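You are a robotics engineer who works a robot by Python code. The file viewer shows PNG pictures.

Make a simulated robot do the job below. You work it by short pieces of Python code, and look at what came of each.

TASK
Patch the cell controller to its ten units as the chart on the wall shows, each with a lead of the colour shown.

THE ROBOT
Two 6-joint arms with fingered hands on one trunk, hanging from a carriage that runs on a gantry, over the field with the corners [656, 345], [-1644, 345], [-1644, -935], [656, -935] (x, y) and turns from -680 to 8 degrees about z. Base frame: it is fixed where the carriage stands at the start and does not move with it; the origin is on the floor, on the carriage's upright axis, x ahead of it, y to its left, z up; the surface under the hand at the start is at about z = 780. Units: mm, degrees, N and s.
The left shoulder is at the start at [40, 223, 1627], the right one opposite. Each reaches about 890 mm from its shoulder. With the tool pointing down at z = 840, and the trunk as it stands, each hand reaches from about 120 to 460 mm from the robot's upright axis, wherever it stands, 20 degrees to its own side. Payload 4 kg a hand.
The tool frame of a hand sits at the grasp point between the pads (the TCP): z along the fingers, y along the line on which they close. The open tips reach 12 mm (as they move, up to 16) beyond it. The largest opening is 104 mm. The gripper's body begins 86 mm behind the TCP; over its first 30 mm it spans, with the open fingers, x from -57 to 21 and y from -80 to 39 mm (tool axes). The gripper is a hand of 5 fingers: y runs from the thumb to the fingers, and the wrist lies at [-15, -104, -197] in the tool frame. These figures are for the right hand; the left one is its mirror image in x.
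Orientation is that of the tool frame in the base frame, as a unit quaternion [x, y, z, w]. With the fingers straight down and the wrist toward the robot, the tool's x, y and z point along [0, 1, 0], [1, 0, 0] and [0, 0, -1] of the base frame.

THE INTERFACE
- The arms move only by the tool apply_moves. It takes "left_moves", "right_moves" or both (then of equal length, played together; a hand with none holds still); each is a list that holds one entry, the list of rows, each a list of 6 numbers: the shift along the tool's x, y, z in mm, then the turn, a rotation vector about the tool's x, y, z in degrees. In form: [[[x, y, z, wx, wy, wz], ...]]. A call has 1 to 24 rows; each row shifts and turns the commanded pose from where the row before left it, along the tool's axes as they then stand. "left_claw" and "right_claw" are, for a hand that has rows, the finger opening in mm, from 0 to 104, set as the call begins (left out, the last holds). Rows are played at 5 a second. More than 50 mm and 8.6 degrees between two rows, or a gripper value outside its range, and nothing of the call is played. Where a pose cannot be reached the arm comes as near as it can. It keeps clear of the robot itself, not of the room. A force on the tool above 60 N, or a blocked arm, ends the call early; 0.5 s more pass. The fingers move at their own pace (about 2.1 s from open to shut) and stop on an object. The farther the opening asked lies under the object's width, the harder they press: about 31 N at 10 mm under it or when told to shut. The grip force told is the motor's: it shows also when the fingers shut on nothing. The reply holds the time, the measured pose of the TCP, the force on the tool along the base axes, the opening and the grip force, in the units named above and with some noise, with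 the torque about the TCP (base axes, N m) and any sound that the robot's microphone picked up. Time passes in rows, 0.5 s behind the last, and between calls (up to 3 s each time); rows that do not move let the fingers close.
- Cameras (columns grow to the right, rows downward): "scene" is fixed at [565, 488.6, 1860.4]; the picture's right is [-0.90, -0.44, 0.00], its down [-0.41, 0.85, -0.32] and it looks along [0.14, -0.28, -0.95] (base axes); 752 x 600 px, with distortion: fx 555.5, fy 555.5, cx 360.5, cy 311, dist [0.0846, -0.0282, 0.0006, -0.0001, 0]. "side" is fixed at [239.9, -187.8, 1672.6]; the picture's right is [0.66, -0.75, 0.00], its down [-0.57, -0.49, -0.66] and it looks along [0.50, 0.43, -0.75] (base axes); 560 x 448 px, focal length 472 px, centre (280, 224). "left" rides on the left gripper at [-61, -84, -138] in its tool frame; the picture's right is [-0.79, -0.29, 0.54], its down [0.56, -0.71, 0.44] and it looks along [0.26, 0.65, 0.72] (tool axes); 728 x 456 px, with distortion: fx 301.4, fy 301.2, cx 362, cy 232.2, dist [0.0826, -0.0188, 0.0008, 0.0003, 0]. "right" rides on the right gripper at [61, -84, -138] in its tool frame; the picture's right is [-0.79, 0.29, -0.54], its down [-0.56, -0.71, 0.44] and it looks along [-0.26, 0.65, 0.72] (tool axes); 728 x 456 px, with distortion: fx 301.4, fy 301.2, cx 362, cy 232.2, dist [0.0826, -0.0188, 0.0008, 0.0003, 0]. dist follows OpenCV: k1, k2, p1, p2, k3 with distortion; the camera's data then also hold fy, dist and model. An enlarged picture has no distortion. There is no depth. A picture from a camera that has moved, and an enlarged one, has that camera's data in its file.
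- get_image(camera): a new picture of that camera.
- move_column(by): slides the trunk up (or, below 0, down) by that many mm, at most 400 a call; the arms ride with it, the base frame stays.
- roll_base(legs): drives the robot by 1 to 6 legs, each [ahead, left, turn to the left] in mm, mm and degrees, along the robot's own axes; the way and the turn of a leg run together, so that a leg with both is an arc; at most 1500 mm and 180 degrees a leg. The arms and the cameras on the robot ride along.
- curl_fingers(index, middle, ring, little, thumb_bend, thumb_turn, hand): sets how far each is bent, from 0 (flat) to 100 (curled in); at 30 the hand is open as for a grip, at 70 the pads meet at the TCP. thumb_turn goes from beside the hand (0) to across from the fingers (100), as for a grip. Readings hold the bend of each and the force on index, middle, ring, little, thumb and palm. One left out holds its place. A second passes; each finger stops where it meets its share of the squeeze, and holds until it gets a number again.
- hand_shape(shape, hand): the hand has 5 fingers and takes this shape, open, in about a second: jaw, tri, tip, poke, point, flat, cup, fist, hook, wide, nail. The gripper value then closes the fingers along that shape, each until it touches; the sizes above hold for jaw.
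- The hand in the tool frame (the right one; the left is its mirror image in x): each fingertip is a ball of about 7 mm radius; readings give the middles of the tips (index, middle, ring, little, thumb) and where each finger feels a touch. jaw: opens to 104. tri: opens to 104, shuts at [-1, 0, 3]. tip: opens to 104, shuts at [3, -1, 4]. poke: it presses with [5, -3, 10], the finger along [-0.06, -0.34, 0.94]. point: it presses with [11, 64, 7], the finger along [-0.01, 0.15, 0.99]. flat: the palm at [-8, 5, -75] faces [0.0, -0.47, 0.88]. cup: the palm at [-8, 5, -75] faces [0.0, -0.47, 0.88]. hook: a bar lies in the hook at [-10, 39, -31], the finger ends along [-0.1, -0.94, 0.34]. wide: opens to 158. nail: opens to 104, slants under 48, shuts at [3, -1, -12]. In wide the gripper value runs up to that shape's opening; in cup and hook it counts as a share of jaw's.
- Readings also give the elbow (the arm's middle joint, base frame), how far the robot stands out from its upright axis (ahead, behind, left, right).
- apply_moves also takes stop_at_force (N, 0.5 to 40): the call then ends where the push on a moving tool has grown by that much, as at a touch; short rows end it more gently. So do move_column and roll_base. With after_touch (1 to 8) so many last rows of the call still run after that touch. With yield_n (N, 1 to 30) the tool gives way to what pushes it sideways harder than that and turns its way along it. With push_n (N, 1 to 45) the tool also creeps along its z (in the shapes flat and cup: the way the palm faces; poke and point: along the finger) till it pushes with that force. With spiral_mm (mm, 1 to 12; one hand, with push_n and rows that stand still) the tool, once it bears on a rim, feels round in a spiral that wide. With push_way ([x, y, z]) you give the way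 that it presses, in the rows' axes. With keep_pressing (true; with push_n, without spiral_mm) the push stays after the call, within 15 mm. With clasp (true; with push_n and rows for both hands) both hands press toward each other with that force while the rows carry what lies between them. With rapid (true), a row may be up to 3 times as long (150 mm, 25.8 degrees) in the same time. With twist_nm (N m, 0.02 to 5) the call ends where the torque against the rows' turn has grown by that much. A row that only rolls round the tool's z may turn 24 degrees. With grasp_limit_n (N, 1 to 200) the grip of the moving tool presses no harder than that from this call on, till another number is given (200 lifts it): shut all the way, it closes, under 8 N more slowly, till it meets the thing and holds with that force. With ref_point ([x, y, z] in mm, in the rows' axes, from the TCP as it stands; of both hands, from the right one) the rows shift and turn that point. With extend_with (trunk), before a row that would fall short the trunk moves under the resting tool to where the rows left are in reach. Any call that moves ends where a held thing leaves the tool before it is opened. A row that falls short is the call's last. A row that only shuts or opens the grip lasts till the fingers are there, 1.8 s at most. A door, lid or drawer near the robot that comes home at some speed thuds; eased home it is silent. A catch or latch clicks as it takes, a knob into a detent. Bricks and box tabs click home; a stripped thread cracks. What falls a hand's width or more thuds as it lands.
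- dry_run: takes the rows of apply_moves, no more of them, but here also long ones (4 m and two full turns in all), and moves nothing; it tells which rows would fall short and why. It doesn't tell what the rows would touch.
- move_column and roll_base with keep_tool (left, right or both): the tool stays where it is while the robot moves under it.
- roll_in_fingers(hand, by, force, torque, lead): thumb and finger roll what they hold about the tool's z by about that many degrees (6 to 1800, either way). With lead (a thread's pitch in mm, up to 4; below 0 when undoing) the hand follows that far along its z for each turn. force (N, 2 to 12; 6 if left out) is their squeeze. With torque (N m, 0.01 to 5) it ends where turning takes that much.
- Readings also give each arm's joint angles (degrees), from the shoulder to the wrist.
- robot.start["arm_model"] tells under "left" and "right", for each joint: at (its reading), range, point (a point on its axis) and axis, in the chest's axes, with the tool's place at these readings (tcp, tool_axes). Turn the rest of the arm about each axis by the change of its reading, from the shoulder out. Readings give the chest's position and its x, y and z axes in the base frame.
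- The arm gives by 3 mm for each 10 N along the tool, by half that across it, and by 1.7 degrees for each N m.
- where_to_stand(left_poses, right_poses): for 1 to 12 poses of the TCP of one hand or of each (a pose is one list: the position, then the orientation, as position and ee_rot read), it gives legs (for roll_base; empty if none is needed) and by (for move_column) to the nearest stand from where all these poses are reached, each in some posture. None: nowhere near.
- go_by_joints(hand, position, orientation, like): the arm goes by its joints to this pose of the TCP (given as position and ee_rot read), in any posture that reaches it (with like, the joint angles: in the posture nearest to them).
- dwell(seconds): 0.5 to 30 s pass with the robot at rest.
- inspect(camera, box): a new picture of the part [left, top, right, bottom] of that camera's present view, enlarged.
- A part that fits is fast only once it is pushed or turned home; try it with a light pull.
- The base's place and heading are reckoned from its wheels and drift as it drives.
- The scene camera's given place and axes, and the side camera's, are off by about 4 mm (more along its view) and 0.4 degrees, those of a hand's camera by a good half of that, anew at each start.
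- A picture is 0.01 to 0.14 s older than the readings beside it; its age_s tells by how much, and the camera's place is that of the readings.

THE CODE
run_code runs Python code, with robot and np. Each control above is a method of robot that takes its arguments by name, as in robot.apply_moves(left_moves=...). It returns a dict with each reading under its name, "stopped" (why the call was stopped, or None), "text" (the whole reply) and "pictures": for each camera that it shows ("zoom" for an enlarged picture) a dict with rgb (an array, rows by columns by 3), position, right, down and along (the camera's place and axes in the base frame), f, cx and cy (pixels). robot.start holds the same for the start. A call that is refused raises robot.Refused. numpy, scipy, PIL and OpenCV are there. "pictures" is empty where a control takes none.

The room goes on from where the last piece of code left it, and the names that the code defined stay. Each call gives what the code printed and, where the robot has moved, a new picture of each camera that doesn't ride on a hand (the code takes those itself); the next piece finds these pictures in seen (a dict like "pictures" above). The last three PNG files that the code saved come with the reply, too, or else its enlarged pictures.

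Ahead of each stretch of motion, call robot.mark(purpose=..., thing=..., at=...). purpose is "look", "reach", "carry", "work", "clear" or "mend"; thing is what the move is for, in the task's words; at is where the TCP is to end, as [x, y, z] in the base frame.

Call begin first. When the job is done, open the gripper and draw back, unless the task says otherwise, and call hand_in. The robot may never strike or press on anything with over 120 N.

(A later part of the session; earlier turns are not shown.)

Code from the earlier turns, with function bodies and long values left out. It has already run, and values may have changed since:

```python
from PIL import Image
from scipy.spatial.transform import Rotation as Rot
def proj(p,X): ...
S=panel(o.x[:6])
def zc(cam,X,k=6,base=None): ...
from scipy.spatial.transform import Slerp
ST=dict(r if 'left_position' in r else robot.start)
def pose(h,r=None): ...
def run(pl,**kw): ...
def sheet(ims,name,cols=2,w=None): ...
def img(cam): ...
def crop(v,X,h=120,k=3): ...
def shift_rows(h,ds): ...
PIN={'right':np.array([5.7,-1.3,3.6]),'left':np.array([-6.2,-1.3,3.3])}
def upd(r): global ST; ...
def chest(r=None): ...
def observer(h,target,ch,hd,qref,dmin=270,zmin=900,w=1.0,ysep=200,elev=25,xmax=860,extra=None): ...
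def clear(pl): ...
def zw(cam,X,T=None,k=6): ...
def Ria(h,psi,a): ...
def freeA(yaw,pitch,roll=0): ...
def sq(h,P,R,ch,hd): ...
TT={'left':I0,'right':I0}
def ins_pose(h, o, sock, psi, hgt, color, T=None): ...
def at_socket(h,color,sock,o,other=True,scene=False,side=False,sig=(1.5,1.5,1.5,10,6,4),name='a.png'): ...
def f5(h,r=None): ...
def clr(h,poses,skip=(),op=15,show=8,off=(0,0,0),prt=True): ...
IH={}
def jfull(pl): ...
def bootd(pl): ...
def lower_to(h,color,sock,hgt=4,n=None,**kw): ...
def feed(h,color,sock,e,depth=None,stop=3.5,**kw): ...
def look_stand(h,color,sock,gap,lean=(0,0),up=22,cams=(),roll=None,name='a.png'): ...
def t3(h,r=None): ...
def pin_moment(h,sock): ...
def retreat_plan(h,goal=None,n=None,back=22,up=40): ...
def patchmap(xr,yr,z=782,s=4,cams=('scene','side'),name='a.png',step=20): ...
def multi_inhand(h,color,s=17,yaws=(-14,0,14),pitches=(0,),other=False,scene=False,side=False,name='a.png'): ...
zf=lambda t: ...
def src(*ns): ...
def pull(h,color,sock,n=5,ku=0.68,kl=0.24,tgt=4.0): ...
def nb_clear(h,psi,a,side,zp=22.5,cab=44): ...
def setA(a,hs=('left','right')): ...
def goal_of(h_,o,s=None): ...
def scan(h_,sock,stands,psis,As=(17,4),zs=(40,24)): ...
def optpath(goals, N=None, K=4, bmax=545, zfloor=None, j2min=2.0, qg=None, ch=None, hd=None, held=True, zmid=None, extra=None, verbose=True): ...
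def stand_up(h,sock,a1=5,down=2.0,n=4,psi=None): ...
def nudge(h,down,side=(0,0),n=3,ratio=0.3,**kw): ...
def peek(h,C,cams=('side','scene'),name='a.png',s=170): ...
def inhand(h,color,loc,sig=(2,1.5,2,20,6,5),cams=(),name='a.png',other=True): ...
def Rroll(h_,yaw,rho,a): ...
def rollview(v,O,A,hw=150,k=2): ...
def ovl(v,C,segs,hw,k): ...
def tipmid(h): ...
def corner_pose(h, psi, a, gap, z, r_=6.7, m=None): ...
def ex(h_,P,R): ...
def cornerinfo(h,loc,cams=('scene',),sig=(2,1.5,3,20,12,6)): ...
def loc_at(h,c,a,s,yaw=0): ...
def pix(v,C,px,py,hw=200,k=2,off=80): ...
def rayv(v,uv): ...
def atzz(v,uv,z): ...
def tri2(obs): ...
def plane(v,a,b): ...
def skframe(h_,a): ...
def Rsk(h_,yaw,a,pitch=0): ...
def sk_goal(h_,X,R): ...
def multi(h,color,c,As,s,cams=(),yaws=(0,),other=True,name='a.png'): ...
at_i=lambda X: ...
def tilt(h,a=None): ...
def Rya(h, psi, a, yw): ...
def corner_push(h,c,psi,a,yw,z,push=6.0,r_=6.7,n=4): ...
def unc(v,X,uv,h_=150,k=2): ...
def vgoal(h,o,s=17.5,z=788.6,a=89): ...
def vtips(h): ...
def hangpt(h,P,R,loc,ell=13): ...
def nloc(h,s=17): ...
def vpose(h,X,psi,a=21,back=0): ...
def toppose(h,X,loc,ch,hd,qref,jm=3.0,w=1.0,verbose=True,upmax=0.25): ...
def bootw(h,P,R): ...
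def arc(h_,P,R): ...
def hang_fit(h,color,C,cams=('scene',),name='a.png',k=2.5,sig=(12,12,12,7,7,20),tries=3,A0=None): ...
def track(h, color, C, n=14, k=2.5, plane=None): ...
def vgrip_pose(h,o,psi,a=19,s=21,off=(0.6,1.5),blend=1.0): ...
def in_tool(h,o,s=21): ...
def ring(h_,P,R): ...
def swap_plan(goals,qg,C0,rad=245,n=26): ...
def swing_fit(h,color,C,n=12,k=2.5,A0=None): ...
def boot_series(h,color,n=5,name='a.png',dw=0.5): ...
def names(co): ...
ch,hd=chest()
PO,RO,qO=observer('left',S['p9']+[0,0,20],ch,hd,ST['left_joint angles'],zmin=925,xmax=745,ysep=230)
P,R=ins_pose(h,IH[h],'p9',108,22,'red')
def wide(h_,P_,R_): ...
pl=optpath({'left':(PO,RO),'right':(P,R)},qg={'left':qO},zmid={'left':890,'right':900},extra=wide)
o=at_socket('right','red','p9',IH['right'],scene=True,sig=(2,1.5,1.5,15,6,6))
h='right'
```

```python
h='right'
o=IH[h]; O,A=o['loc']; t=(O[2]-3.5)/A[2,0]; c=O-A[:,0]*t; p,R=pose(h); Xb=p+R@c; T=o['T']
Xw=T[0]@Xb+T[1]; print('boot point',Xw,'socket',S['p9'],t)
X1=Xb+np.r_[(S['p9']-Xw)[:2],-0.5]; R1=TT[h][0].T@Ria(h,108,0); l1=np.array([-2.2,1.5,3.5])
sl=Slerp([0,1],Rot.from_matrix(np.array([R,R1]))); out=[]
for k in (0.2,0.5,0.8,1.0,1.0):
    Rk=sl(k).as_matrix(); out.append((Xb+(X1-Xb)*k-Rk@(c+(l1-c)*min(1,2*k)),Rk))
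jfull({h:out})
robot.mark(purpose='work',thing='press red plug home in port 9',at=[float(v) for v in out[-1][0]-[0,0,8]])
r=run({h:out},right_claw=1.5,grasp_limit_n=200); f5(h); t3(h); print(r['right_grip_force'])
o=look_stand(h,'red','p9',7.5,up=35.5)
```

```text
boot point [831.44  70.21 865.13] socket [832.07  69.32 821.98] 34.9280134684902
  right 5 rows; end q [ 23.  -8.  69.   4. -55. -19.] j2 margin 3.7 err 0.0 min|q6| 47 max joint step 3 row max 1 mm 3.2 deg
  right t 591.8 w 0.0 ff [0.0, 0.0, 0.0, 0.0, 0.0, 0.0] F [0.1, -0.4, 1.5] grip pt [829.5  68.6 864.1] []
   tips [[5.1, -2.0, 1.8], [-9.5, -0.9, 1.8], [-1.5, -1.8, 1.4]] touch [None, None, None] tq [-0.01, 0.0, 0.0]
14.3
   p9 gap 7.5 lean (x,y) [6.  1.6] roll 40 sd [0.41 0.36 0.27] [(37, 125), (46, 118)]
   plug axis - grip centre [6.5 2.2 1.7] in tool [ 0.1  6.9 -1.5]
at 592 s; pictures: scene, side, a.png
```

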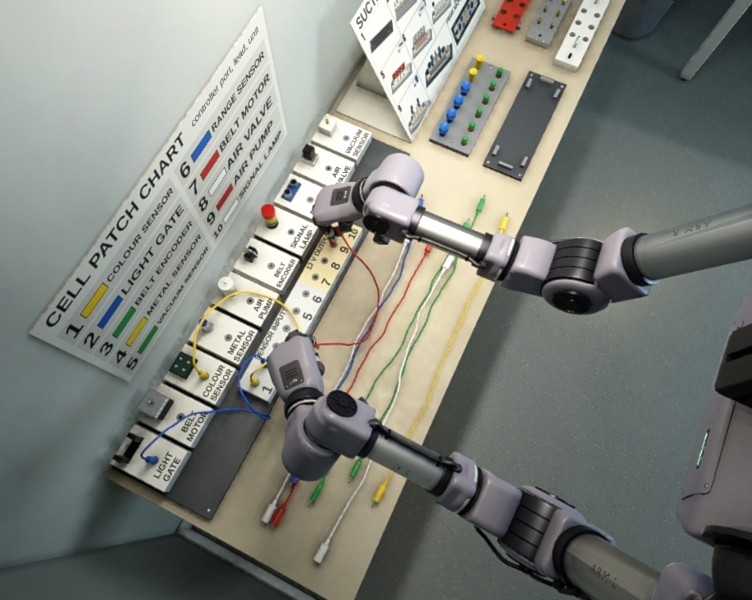

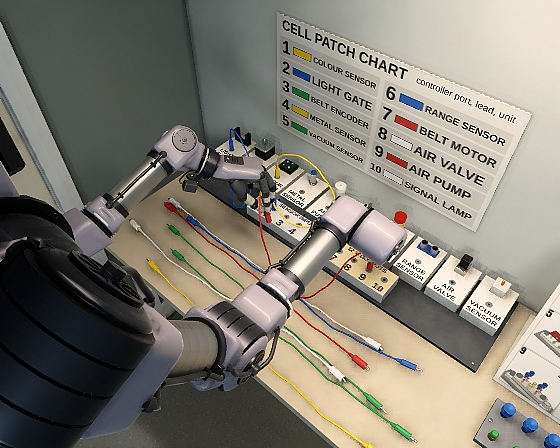

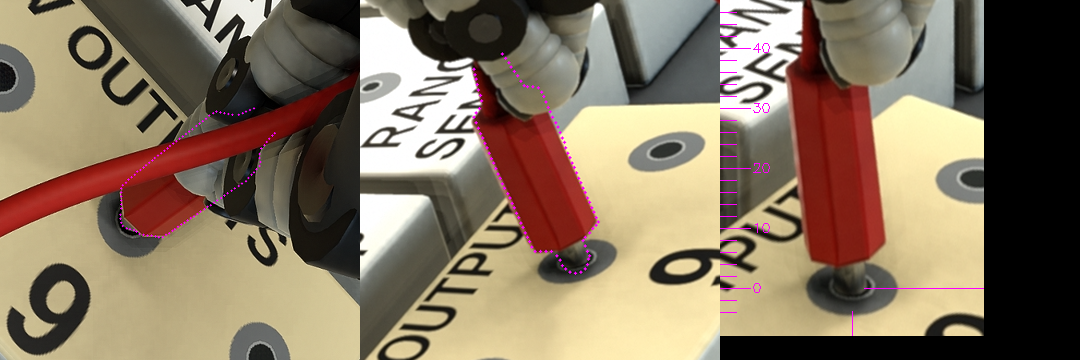

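```python
ch,hd=chest()
_hp=hangpt
def hangpt(h,P,R,loc,ell=None):
    if ell is None: ell=26 if loc[1][2,0]>0.7 else 13
    X=_hp(h,P,R,loc,ell); X[2]+=16 if ell>20 else 0; return X
XS=np.array([757,124.])
PT,RT,qT=toppose('left',np.r_[XS,1432],IH['left']['loc'],ch,hd,[45,-10,0,75,70,-70,-60],jm=3.5,upmax=-0.68)
Rr=Ria('right',112,18); Pr=np.r_[XS,868]-Rr@(np.array([-2.2,5,3.5])-PIN['right']); print(sq('right',Pr,Rr,ch,hd))
def upx(h_,P_,R_):
    b=bootw(h_,P_,R_); return np.r_[ex(h_,P_,R_),(max(b[0]-775,0)/6 if h_=='left' else 0)]
p,R=pose('right')
pl=optpath({'left':(PT,RT),'right':(Pr,Rr)},qg={'left':qT},zmid={'left':900,'right':900},extra=upx,bmax=545)
jfull(pl); clr('left',pl['left'],op=8,show=25); clr('right',pl['right'],op=8,show=25); clear(pl); bootd(pl)
print([ (p+R_@np.array([-2.2,3,48.5])).round(0).astype(int).tolist() for p,R_ in pl['right'][:8]])
Image.new('RGB',(8,8)).save('a.png')
```

```text
top left [ 57. -17.  74.  98. -90. -92.] j2 3.5 pinch [ 763.   85. 1389.] hang [ 757.  124. 1432.] pin dir [ 0.21 -0.95 -0.23] index side [-0.73  0.08 -0.68] z [ 0.09 -0.97 -0.21] wrist [ 812.  251. 1386.] cost 0.3
[ 13  -7  85  22 -67 -19] e0 j4
  left 14 rows; end q [ 57. -17.  74.  98. -90. -92.] j2 margin 1.9 err 0.0 min|q6| 67 max joint step 6 row max 40 mm 7.6 deg
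  right 14 rows; end q [ 13.  -7.  85.  22. -67. -19.] j2 margin 2.9 err 0.0 min|q6| 56 max joint step 3 row max 12 mm 2.3 deg
   left clear: >25
   right clear: >25
  left lowest 930 lowest over panel 968 max x 872 y 75..494
  right lowest 862 lowest over panel 862 max x 872 y -32..145
  hands apart 107; pinch distance max 524
  boot to boot [244, 234, 227, 225, 226, 234, 250, 278, 315, 358, 404, 452, 500, 525]
[[833, 72, 825], [829, 75, 837], [825, 78, 848], [820, 82, 859], [814, 87, 869], [806, 94, 877], [796, 102, 880], [785, 110, 878]]
at 592 s; pictures: a.png
```

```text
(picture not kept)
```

```python
pl=optpath({'left':(PT,RT),'right':(Pr,Rr)},qg={'left':qT},zmid={'left':900,'right':900},extra=upx,bmax=545,N=17)
pl['left'][-1]=(pl['left'][-1][0]-[0,0,8],pl['left'][-1][1]); pl['left'][-2]=(pl['left'][-2][0]-[0,0,5],pl['left'][-2][1])
robot.mark(purpose='mend',thing='red right plug, hang it on its lead to take it anew',at=[float(v) for v in pl['right'][-1][0]])
r=run(pl,grasp_limit_n=6); f5('left'); t3('left'); f5('right'); t3('right')
C=pose('right')[0]; vs=[zw('right',C,TT['right'],3),zc('scene',C,6),zc('side',C,6)]; sheet([crop(v,C,220,1) for v in vs if v is not None],'a.png',3)
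```

```text
left t 595.9 w 0.0 ff [3.3, 2.9, 0.1, 0.0, 5.3, 0.1] F [-0.4, 0.5, 0.0] grip pt [ 766.3   83.7 1388. ] []
   tips [[-5.9, 5.3, 4.4], [9.9, 4.1, 3.3], [0.8, -8.0, 4.0]] touch [[-1.7, 1.2, 5.1], [6.1, 1.8, 12.1], [0.7, -3.5, 6.6]] tq [-0.02, -0.05, 0.01]
  right t 595.9 w 0.0 ff [0.1, 0.1, 0.0, 0.0, 0.0, 0.1] F [0.2, 0.4, 0.8] grip pt [751.3 121.5 867.6] []
   tips [[4.9, -1.3, 2.7], [-10.6, -0.1, 2.3], [-1.5, -1.8, 1.4]] touch [None, None, None] tq [-0.02, -0.02, 0.03]
at 596 s; pictures: scene, side, a.png
```

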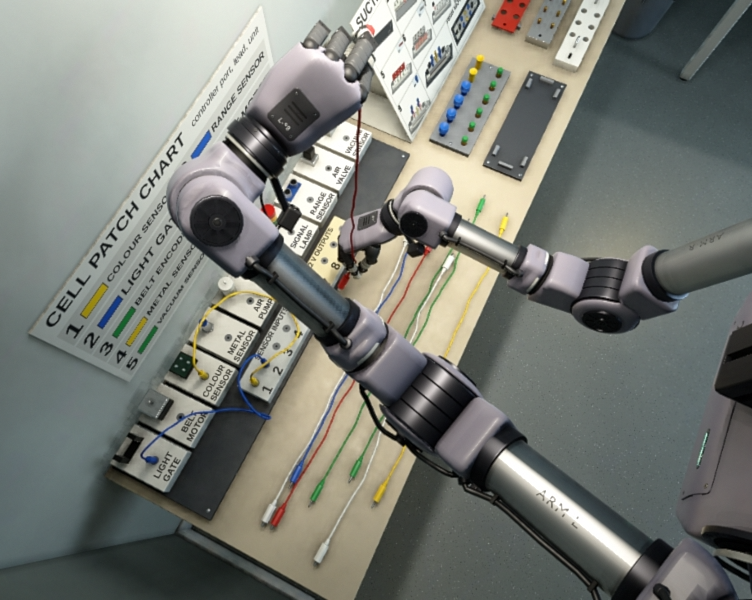

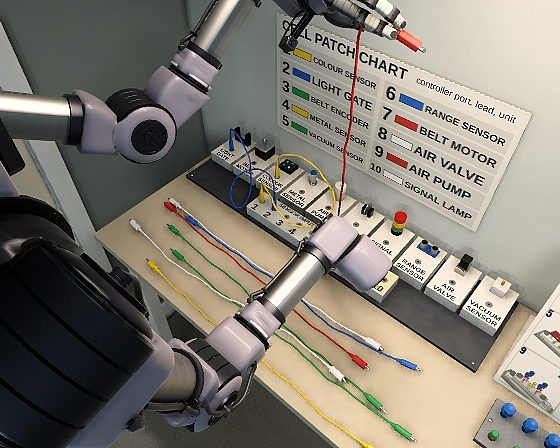

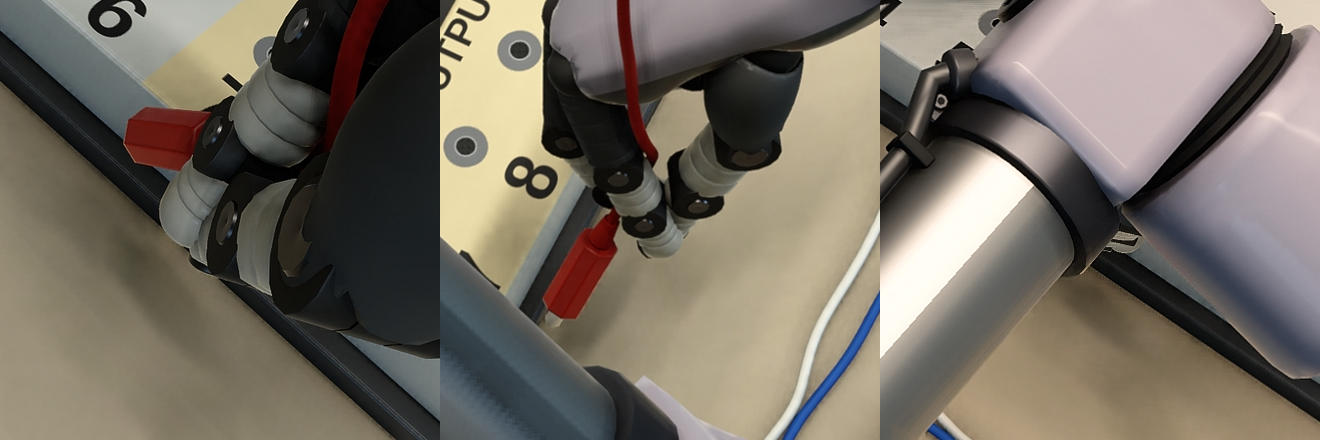

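```python
h='right'
r=upd(robot.curl_fingers(index=64,middle=36,thumb_bend=58,hand='right')); f5(h); t3(h)
r=upd(robot.dwell(seconds=2)); t3(h)
C=pose('right')[0]-[0,0,15]; vs=[zw('right',C,TT['right'],3),zc('scene',C,6)]; sheet([crop(v,C,220,1) for v in vs if v is not None],'a.png',3)
```

```text
right t 599.5 w 0.0 ff [0.0, 0.1, 0.0, 0.1, 0.0, 0.0] F [-0.7, -0.1, -0.6] grip pt [751.3 121.5 867.8] []
   tips [[6.2, 2.3, 4.1], [-10.4, 4.8, 2.7], [-2.8, -10.8, 2.8]] touch [None, None, None] tq [0.0, 0.03, -0.01]
   tips [[6.3, 8.4, 5.1], [-9.6, 23.3, 5.2], [-4.5, -26.0, 3.4]] touch [None, None, None] tq [-0.02, 0.01, -0.03]
at 602 s; pictures: scene, side, a.png
```

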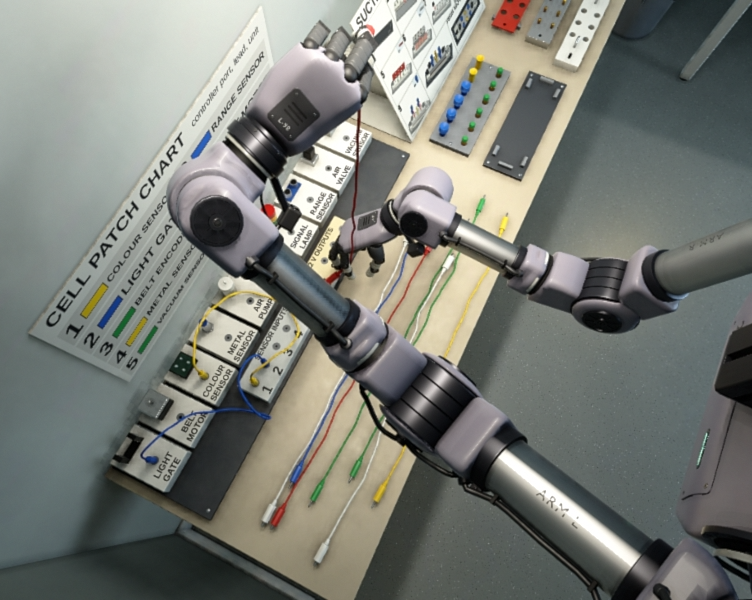

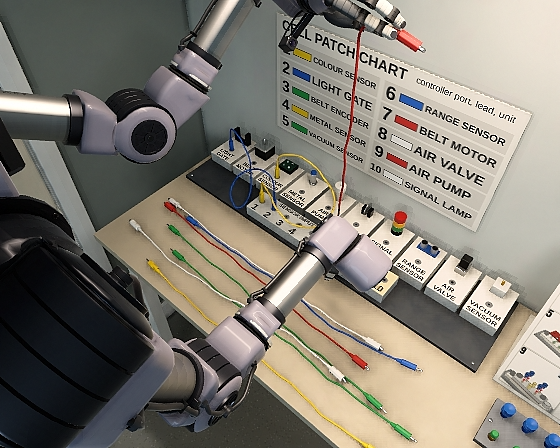

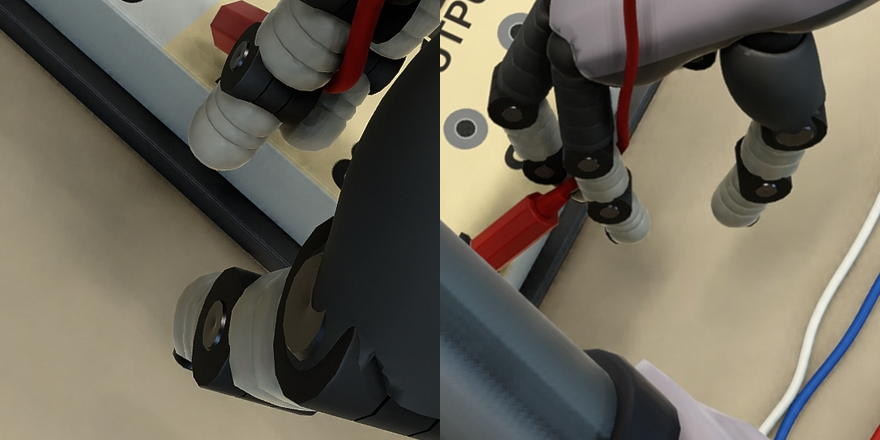

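```python
h='right'
r=upd(robot.dwell(seconds=5)); t3(h); print(r['right_bend'],r['right_finger forces'])
C=pose('right')[0]-[0,0,15]; vs=[zw('right',C,TT['right'],2.5),zc('scene',C,6)]; sheet([crop(v,C,220,1) for v in vs if v is not None],'a.png',3)
```

```text
tips [[7.1, 15.7, 4.6], [-10.0, 50.2, 5.4], [-4.5, -26.0, 3.4]] touch [None, [-5.2, 57.0, 5.9], None] tq [0.03, 0.0, 0.0]
[64.0, 37.0, 100.0, 100.0, 58.0, 100.0] [0.0, 0.6, 0.0, 0.0, 0.1, 0.1]
at 610 s; pictures: scene, side, a.png
```

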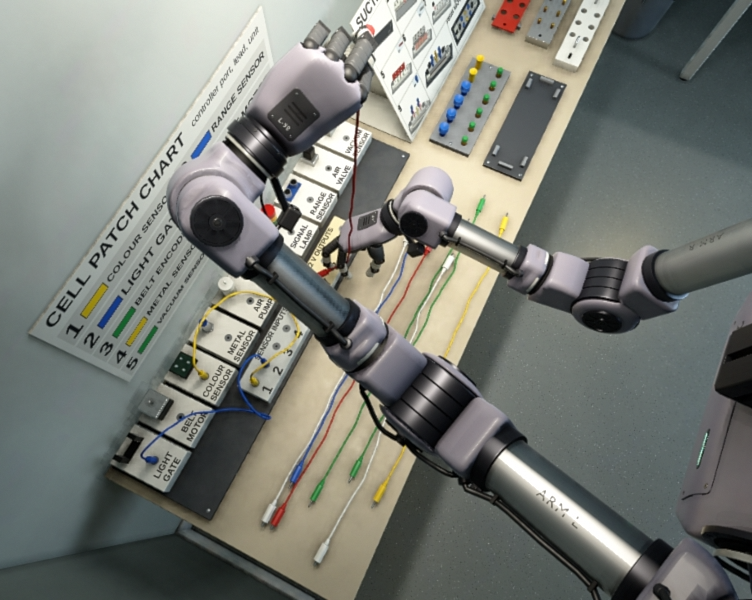

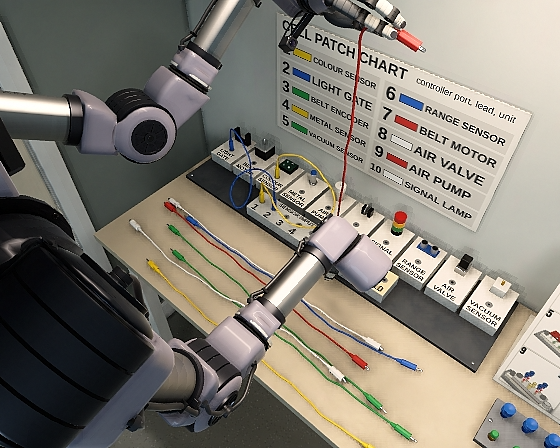

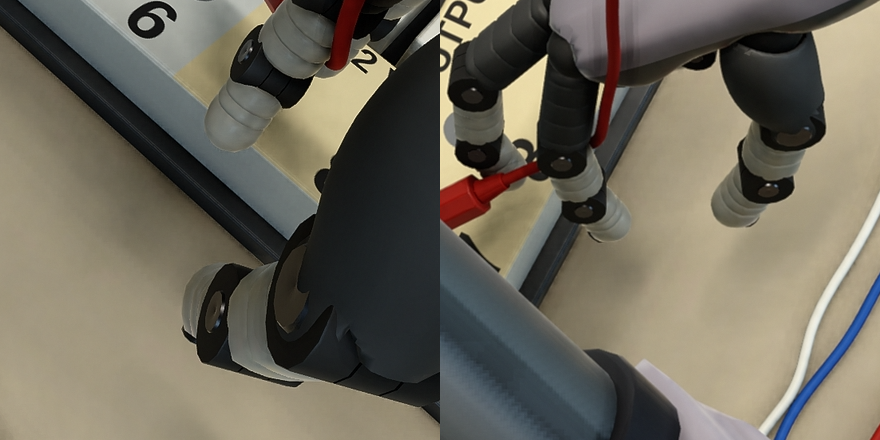

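```python
h='right'
r=upd(robot.apply_moves(right_moves=shift_rows(h,[[0,0,5],[0,0,7],[0,0,7],[0,0,5]]),grasp_limit_n=200)); t3(h); print(r['right_finger forces'])
r=upd(robot.dwell(seconds=1.5)); t3(h)
C=pose('right')[0]-[0,0,35]; vs=[zw('right',C,TT['right'],2),zc('scene',C,5)]; sheet([crop(v,C,220,1) for v in vs if v is not None],'a.png',3)
```

```text
tips [[7.1, 15.7, 4.6], [-10.0, 50.2, 5.4], [-4.5, -26.0, 3.4]] touch [None, None, None] tq [-0.03, 0.02, -0.02]
[0.0, 0.3, 0.0, 0.0, 0.0, 0.0]
   tips [[7.1, 15.7, 4.6], [-9.5, 50.9, 4.6], [-4.5, -26.0, 3.4]] touch [None, None, None] tq [0.03, 0.01, 0.01]
at 613 s; pictures: scene, side, a.png
```

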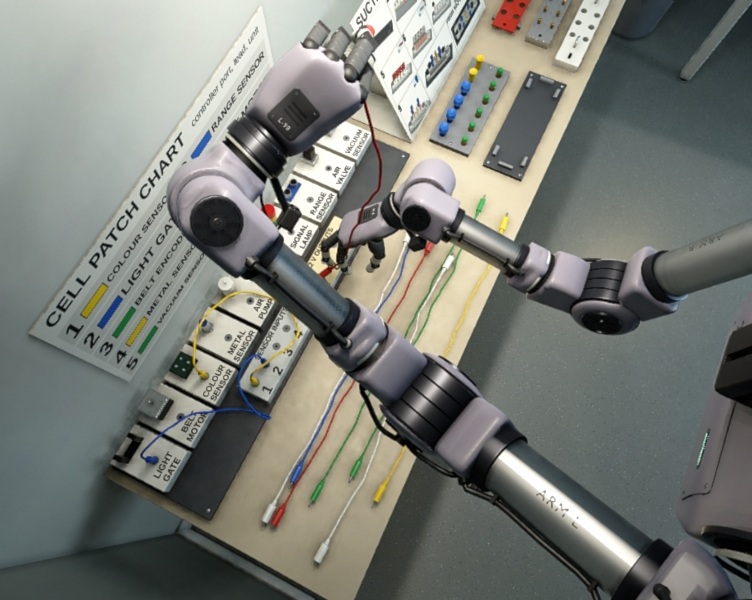

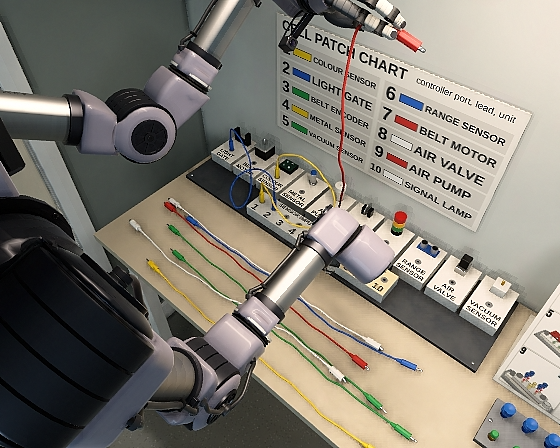

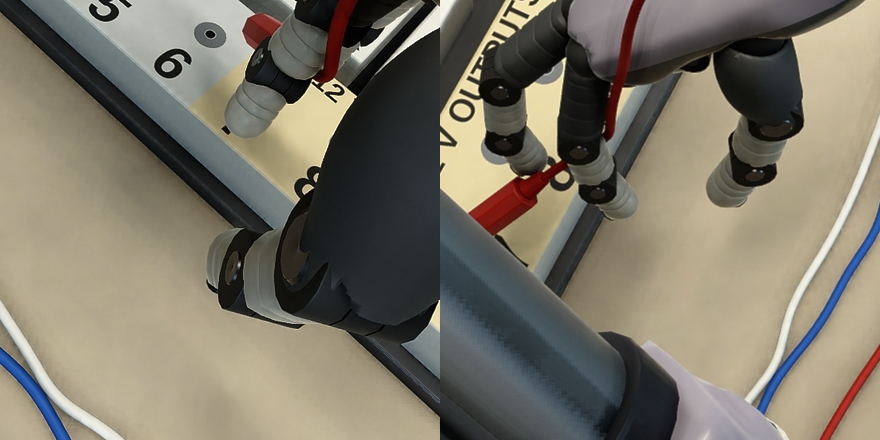

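```python
h='right'
r=upd(robot.curl_fingers(middle=5,index=58,hand='right')); t3(h)
r=upd(robot.dwell(seconds=2.5)); t3(h); print(r['right_finger forces'])
C=pose('right')[0]-[0,0,35]; vs=[zw('right',C,TT['right'],2),zc('scene',C,5)]; sheet([crop(v,C,220,1) for v in vs if v is not None],'a.png',3)
```

```text
tips [[7.8, 24.6, 4.0], [-9.6, 93.1, -8.6], [-4.5, -26.0, 3.4]] touch [None, None, None] tq [-0.02, 0.03, -0.02]
   tips [[7.8, 24.6, 4.0], [-10.0, 100.3, -13.0], [-4.4, -23.3, 3.1]] touch [None, None, None] tq [0.01, -0.03, -0.01]
[0.0, 0.0, 0.0, 0.1, 0.0, 0.0]
at 619 s; pictures: scene, side, a.png
```

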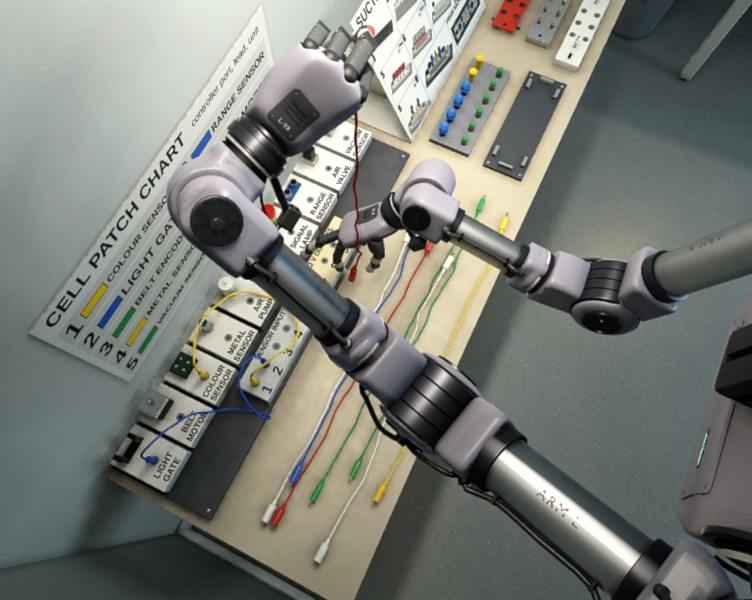

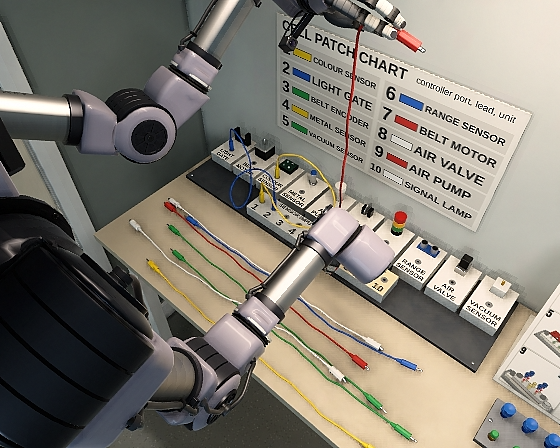

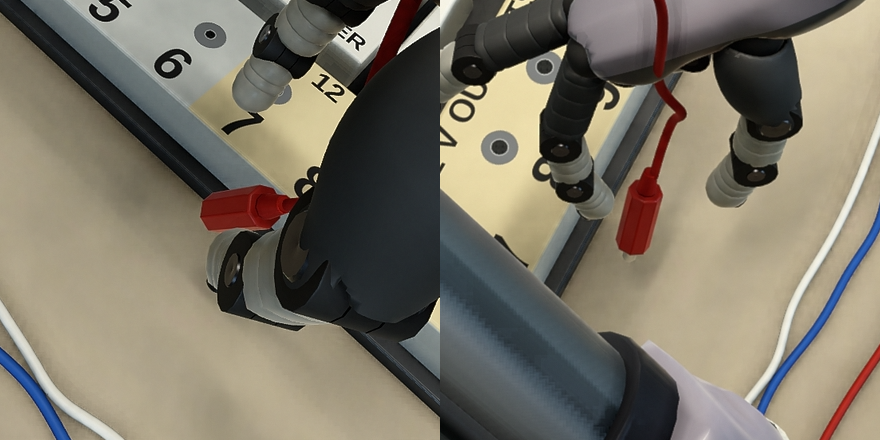

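```python
h='right'
C0_=pose(h)[0]-[0,0,35]
def pick_uv(v,X,uv,hh=220): c=proj(v,X); im=v['rgb']; x0_=int(np.clip(c[0]-hh,0,im.shape[1]-2*hh)); y0_=int(np.clip(c[1]-hh,0,im.shape[0]-2*hh)); return (x0_+uv[0],y0_+uv[1])
b=tri2([(vs[0],pick_uv(vs[0],C0_,(288,204))),(vs[1],pick_uv(vs[1],C0_,(654-440,172)))]); f_=tri2([(vs[0],pick_uv(vs[0],C0_,(215,208))),(vs[1],pick_uv(vs[1],C0_,(631-440,245)))])
print(b,f_,np.linalg.norm(b-f_)); d=(f_-b)/np.linalg.norm(f_-b); print(d)
y=np.cross([0,0,1.],d); y/=np.linalg.norm(y); A0=np.stack([d,y,np.cross(d,y)],1)
robot.dwell(seconds=4)
o=hang_fit(h,'red',f_-d*17,sig=(6,6,6,10,10,20),tries=3,A0=A0,k=3); in_tool(h,o)
robot.dwell(seconds=0.7)
o2=hang_fit(h,'red',o['O']-o['A'][:,0]*17,sig=(6,6,6,10,10,20),tries=2,A0=o['A'],k=3,name='b.png')
```

```text
[761.51 110.36 875.72] [762.73 129.05 839.15] 41.08662064286363
[ 0.03  0.45 -0.89]
red front [746.2 133.2 831.3] dir [-0.03  0.44 -0.9 ] s20 [746.8 124.4 849.3] sd [0.6 0.2 1.4 0.7 0.6] [(44, 74), (46, 62)] shift [ 2.5 -0.5]
   in tool: at tips level [-14.4 -10.7] s 60.0 a -7 yaw 6
red front [745.8 133.1 832.3] dir [-0.01  0.42 -0.91] s20 [746.1 124.6 850.4] sd [0.7 0.3 1.6 0.7 0.5] [(49, 74), (43, 61)] shift [2.8 0.4]
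at 628 s; pictures: scene, side, a.png, b.png
```

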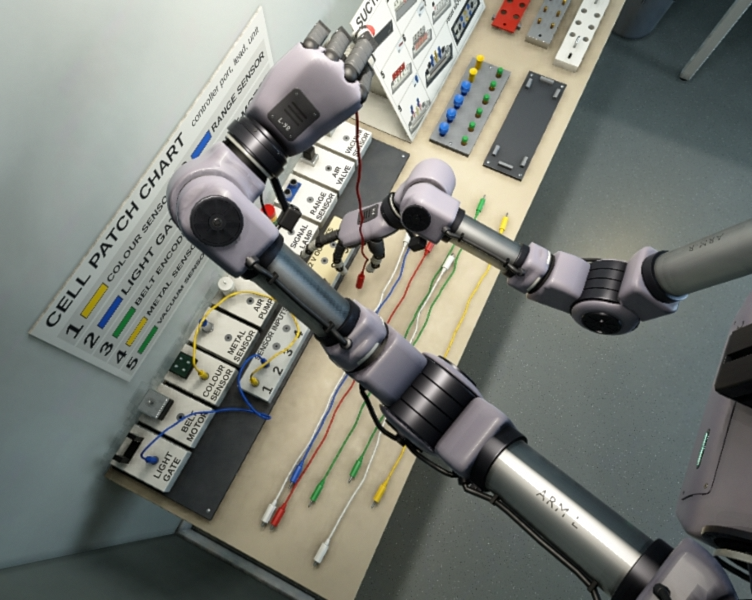

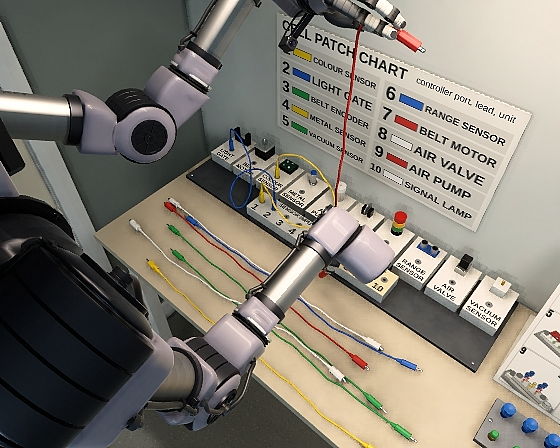

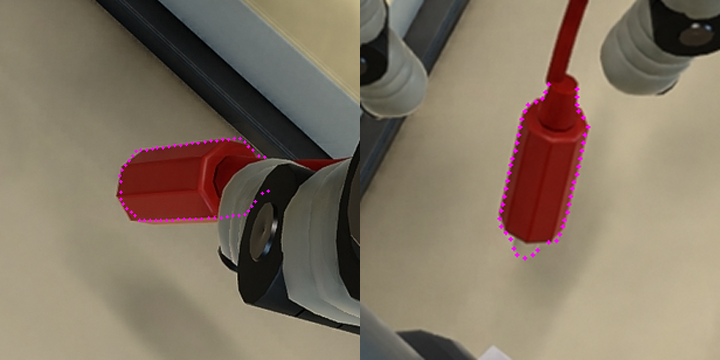

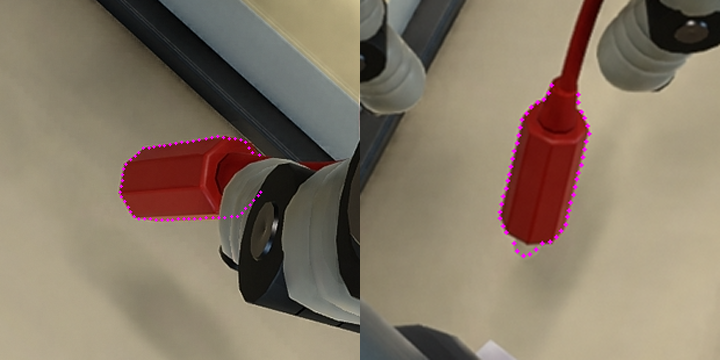

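```python
import time
v1=img('right'); v2=img('scene'); v3=img('side'); v4=img('left')
sheet([v1,v4,v2,v3],'a.png',2)
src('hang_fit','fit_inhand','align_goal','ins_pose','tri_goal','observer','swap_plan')
```

```text
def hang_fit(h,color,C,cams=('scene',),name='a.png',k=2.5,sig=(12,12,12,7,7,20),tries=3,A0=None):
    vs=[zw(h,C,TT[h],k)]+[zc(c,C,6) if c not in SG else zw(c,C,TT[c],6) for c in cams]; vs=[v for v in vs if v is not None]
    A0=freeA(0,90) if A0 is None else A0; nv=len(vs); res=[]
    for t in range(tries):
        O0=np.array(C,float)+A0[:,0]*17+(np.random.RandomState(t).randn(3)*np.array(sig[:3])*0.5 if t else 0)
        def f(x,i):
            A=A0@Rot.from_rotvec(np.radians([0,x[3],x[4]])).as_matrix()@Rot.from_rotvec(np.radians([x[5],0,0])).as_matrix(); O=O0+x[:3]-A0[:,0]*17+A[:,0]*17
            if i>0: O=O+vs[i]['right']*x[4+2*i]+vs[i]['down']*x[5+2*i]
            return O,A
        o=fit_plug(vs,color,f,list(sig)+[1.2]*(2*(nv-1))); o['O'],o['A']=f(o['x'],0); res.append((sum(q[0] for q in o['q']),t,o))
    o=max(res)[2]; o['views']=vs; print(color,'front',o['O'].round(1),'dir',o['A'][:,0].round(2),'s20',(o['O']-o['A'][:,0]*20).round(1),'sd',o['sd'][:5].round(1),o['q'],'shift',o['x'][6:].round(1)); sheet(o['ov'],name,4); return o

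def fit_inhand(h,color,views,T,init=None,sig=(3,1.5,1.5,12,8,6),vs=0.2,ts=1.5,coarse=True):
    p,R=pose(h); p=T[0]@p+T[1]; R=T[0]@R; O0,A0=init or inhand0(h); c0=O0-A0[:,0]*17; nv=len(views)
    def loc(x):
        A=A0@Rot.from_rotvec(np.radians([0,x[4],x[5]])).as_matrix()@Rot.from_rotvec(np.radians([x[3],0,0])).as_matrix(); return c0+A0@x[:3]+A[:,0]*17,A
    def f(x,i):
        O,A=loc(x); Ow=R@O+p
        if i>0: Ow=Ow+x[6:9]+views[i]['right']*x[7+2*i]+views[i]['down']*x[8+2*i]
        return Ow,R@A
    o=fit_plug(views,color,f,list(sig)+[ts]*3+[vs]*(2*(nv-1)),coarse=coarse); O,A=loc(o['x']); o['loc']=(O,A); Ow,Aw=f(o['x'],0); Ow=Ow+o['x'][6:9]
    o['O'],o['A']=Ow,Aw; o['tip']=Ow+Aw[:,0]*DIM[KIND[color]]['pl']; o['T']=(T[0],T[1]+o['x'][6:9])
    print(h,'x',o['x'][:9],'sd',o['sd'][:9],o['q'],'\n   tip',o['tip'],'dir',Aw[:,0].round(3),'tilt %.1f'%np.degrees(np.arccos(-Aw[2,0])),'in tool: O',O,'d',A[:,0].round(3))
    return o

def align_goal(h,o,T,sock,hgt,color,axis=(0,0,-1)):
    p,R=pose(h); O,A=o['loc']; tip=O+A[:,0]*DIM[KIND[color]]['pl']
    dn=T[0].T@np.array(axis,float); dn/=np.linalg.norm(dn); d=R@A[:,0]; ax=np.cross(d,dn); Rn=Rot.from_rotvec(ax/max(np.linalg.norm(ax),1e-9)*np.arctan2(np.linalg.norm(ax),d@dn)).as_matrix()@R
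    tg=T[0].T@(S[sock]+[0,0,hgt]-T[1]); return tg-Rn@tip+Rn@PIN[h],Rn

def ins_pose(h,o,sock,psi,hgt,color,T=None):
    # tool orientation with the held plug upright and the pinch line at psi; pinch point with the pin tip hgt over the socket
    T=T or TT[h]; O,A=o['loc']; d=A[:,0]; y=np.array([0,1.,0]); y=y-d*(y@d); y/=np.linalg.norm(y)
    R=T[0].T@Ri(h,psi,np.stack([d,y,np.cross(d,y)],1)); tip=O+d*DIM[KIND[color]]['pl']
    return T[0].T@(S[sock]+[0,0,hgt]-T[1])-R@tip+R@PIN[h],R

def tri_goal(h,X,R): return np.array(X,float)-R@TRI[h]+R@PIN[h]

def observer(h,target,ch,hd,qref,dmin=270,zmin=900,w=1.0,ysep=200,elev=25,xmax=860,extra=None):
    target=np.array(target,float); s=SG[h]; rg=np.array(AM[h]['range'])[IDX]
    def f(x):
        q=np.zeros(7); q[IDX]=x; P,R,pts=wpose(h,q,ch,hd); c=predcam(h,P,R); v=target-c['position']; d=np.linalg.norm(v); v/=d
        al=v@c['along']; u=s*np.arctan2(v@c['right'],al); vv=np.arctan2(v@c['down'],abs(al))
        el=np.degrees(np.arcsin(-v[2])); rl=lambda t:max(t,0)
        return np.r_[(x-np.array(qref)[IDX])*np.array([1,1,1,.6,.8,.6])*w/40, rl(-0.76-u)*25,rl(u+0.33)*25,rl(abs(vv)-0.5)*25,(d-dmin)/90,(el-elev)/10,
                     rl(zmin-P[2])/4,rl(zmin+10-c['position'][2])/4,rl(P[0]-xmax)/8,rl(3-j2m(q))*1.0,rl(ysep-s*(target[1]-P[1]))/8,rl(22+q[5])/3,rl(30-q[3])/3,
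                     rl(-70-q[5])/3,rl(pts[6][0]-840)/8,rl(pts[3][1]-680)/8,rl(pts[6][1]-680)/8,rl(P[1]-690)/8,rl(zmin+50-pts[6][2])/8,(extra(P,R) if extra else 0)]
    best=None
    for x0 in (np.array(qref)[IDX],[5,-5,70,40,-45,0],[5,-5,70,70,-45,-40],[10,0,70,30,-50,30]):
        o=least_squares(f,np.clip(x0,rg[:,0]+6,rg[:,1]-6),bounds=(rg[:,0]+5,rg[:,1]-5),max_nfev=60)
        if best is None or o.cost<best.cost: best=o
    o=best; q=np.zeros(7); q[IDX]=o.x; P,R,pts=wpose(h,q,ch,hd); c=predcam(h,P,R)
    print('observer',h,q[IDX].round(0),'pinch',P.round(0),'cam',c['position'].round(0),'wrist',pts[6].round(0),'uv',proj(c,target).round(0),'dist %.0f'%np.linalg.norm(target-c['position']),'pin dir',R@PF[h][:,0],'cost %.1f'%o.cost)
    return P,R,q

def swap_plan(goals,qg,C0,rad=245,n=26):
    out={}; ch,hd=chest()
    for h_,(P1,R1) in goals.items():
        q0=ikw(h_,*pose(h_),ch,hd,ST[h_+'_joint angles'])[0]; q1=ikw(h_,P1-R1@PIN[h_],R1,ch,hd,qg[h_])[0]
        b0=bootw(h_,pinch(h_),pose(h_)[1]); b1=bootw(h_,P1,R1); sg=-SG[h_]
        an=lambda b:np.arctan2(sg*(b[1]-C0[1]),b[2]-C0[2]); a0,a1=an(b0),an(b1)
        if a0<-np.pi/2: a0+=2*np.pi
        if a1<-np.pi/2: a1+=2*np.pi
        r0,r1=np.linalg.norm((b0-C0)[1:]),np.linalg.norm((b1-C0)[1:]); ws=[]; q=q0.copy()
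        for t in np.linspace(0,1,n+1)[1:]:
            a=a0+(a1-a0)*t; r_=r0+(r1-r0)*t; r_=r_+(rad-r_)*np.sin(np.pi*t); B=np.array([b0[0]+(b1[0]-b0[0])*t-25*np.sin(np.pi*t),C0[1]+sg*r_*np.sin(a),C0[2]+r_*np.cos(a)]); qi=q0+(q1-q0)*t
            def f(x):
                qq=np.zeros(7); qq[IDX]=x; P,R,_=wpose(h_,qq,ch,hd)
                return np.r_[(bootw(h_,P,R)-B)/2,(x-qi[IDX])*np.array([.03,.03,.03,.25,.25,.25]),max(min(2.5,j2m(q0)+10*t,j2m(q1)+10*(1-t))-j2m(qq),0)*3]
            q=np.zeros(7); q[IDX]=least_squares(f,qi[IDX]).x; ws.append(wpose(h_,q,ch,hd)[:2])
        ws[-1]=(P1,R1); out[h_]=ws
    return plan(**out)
at 628 s; pictures: a.png
```

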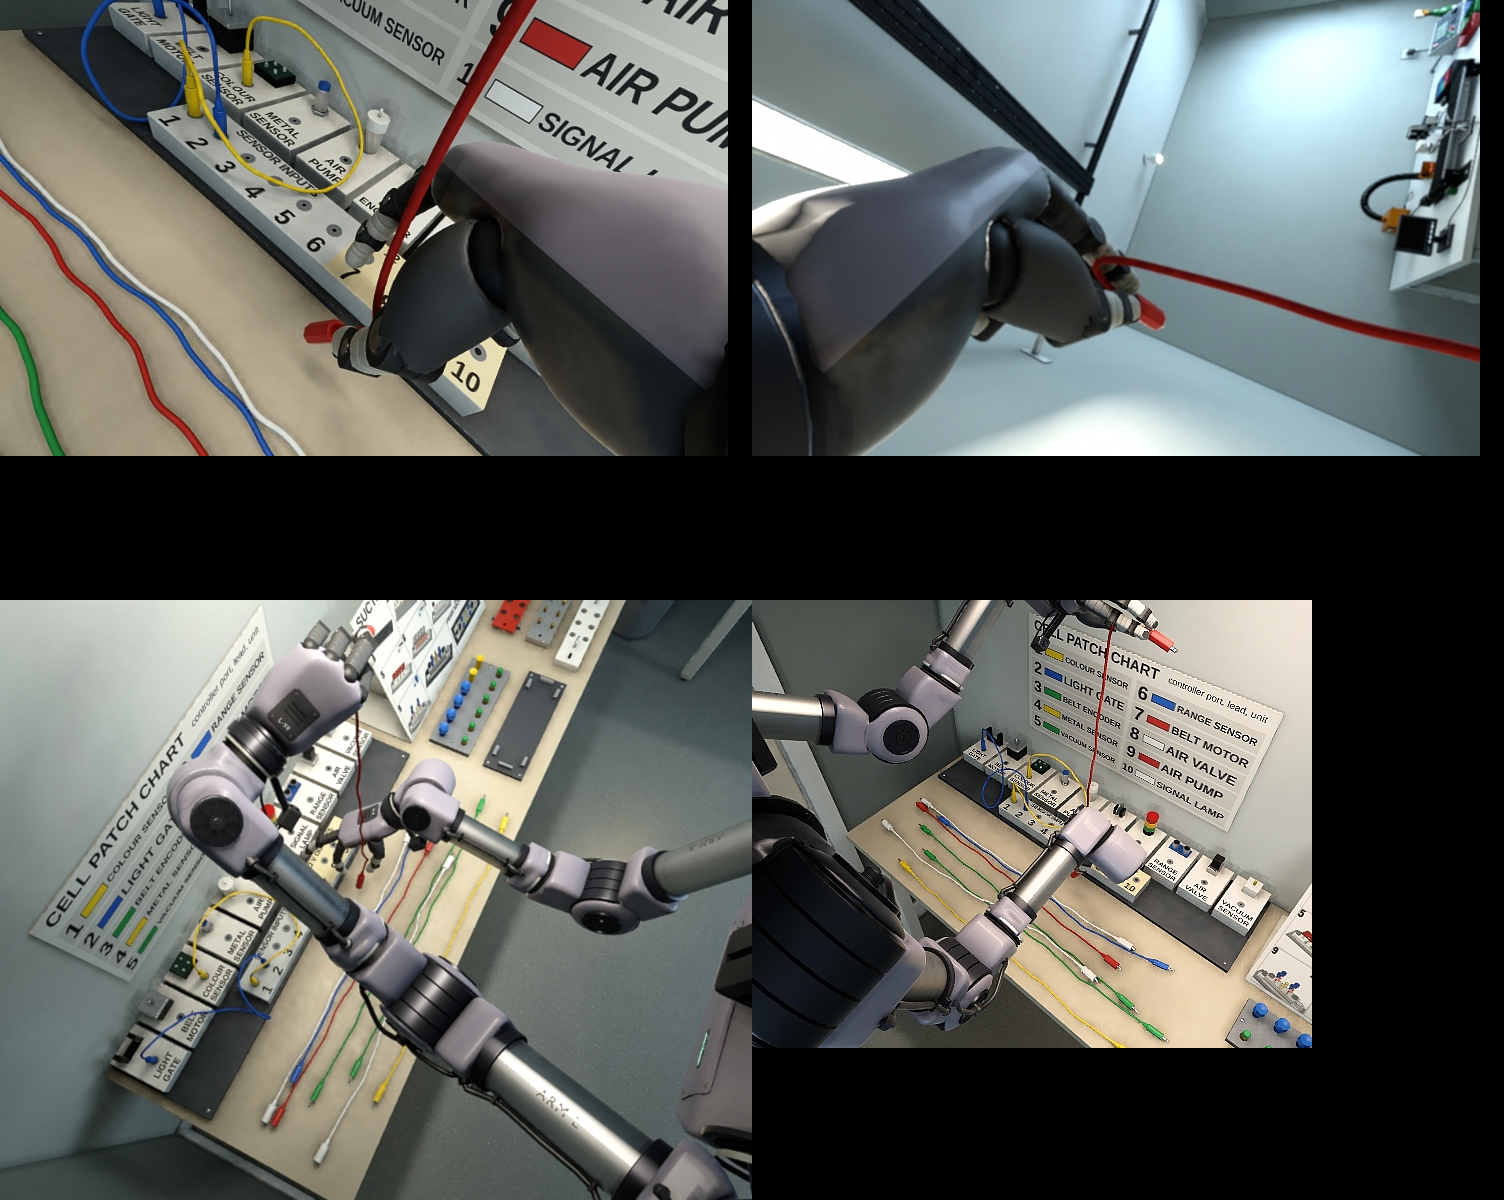

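```python
h='right'
A0=freeA(90,65)
print(A0[:,0])
res=[]
for i in range(3):
    o=hang_fit(h,'red',np.array([748,126,847.]),cams=('scene',),A0=A0,sig=(8,6,6,7,7,20),name='b%d.png'%i)
    in_tool(h,o); res.append(o)
    if i<2: upd(robot.dwell(seconds=0.5))
sheet([x for r_ in res for x in r_['ov']],'a.png',4,w=380)
```

```text
[ 0.    0.42 -0.91]
red front [744.9 132.5 834.9] dir [-0.01  0.42 -0.91] s20 [745.  124.2 853.1] sd [0.7 0.3 1.8 0.7 0.5] [(41, 62), (38, 60)] shift [1.7 1.1]
   in tool: at tips level [-11.2 -12.5] s 56.4 a -5 yaw 7
red front [756.2 129.3 834.1] dir [ 0.01  0.4  -0.92] s20 [756.  121.3 852.4] sd [0.8 0.3 1.8 0.9 0.5] [(28, 61), (45, 60)] shift [1.  0.1]
   in tool: at tips level [-16.9  -3.4] s 55.2 a -4 yaw 7
red front [748.5 131.8 835.3] dir [-0.01  0.41 -0.91] s20 [748.7 123.6 853.5] sd [0.8 0.3 1.8 0.8 0.6] [(29, 61), (39, 60)] shift [3.4 2.5]
   in tool: at tips level [-12.6  -8.9] s 55.5 a -5 yaw 6
at 629 s; pictures: scene, side, b1.png, b2.png, a.png
```

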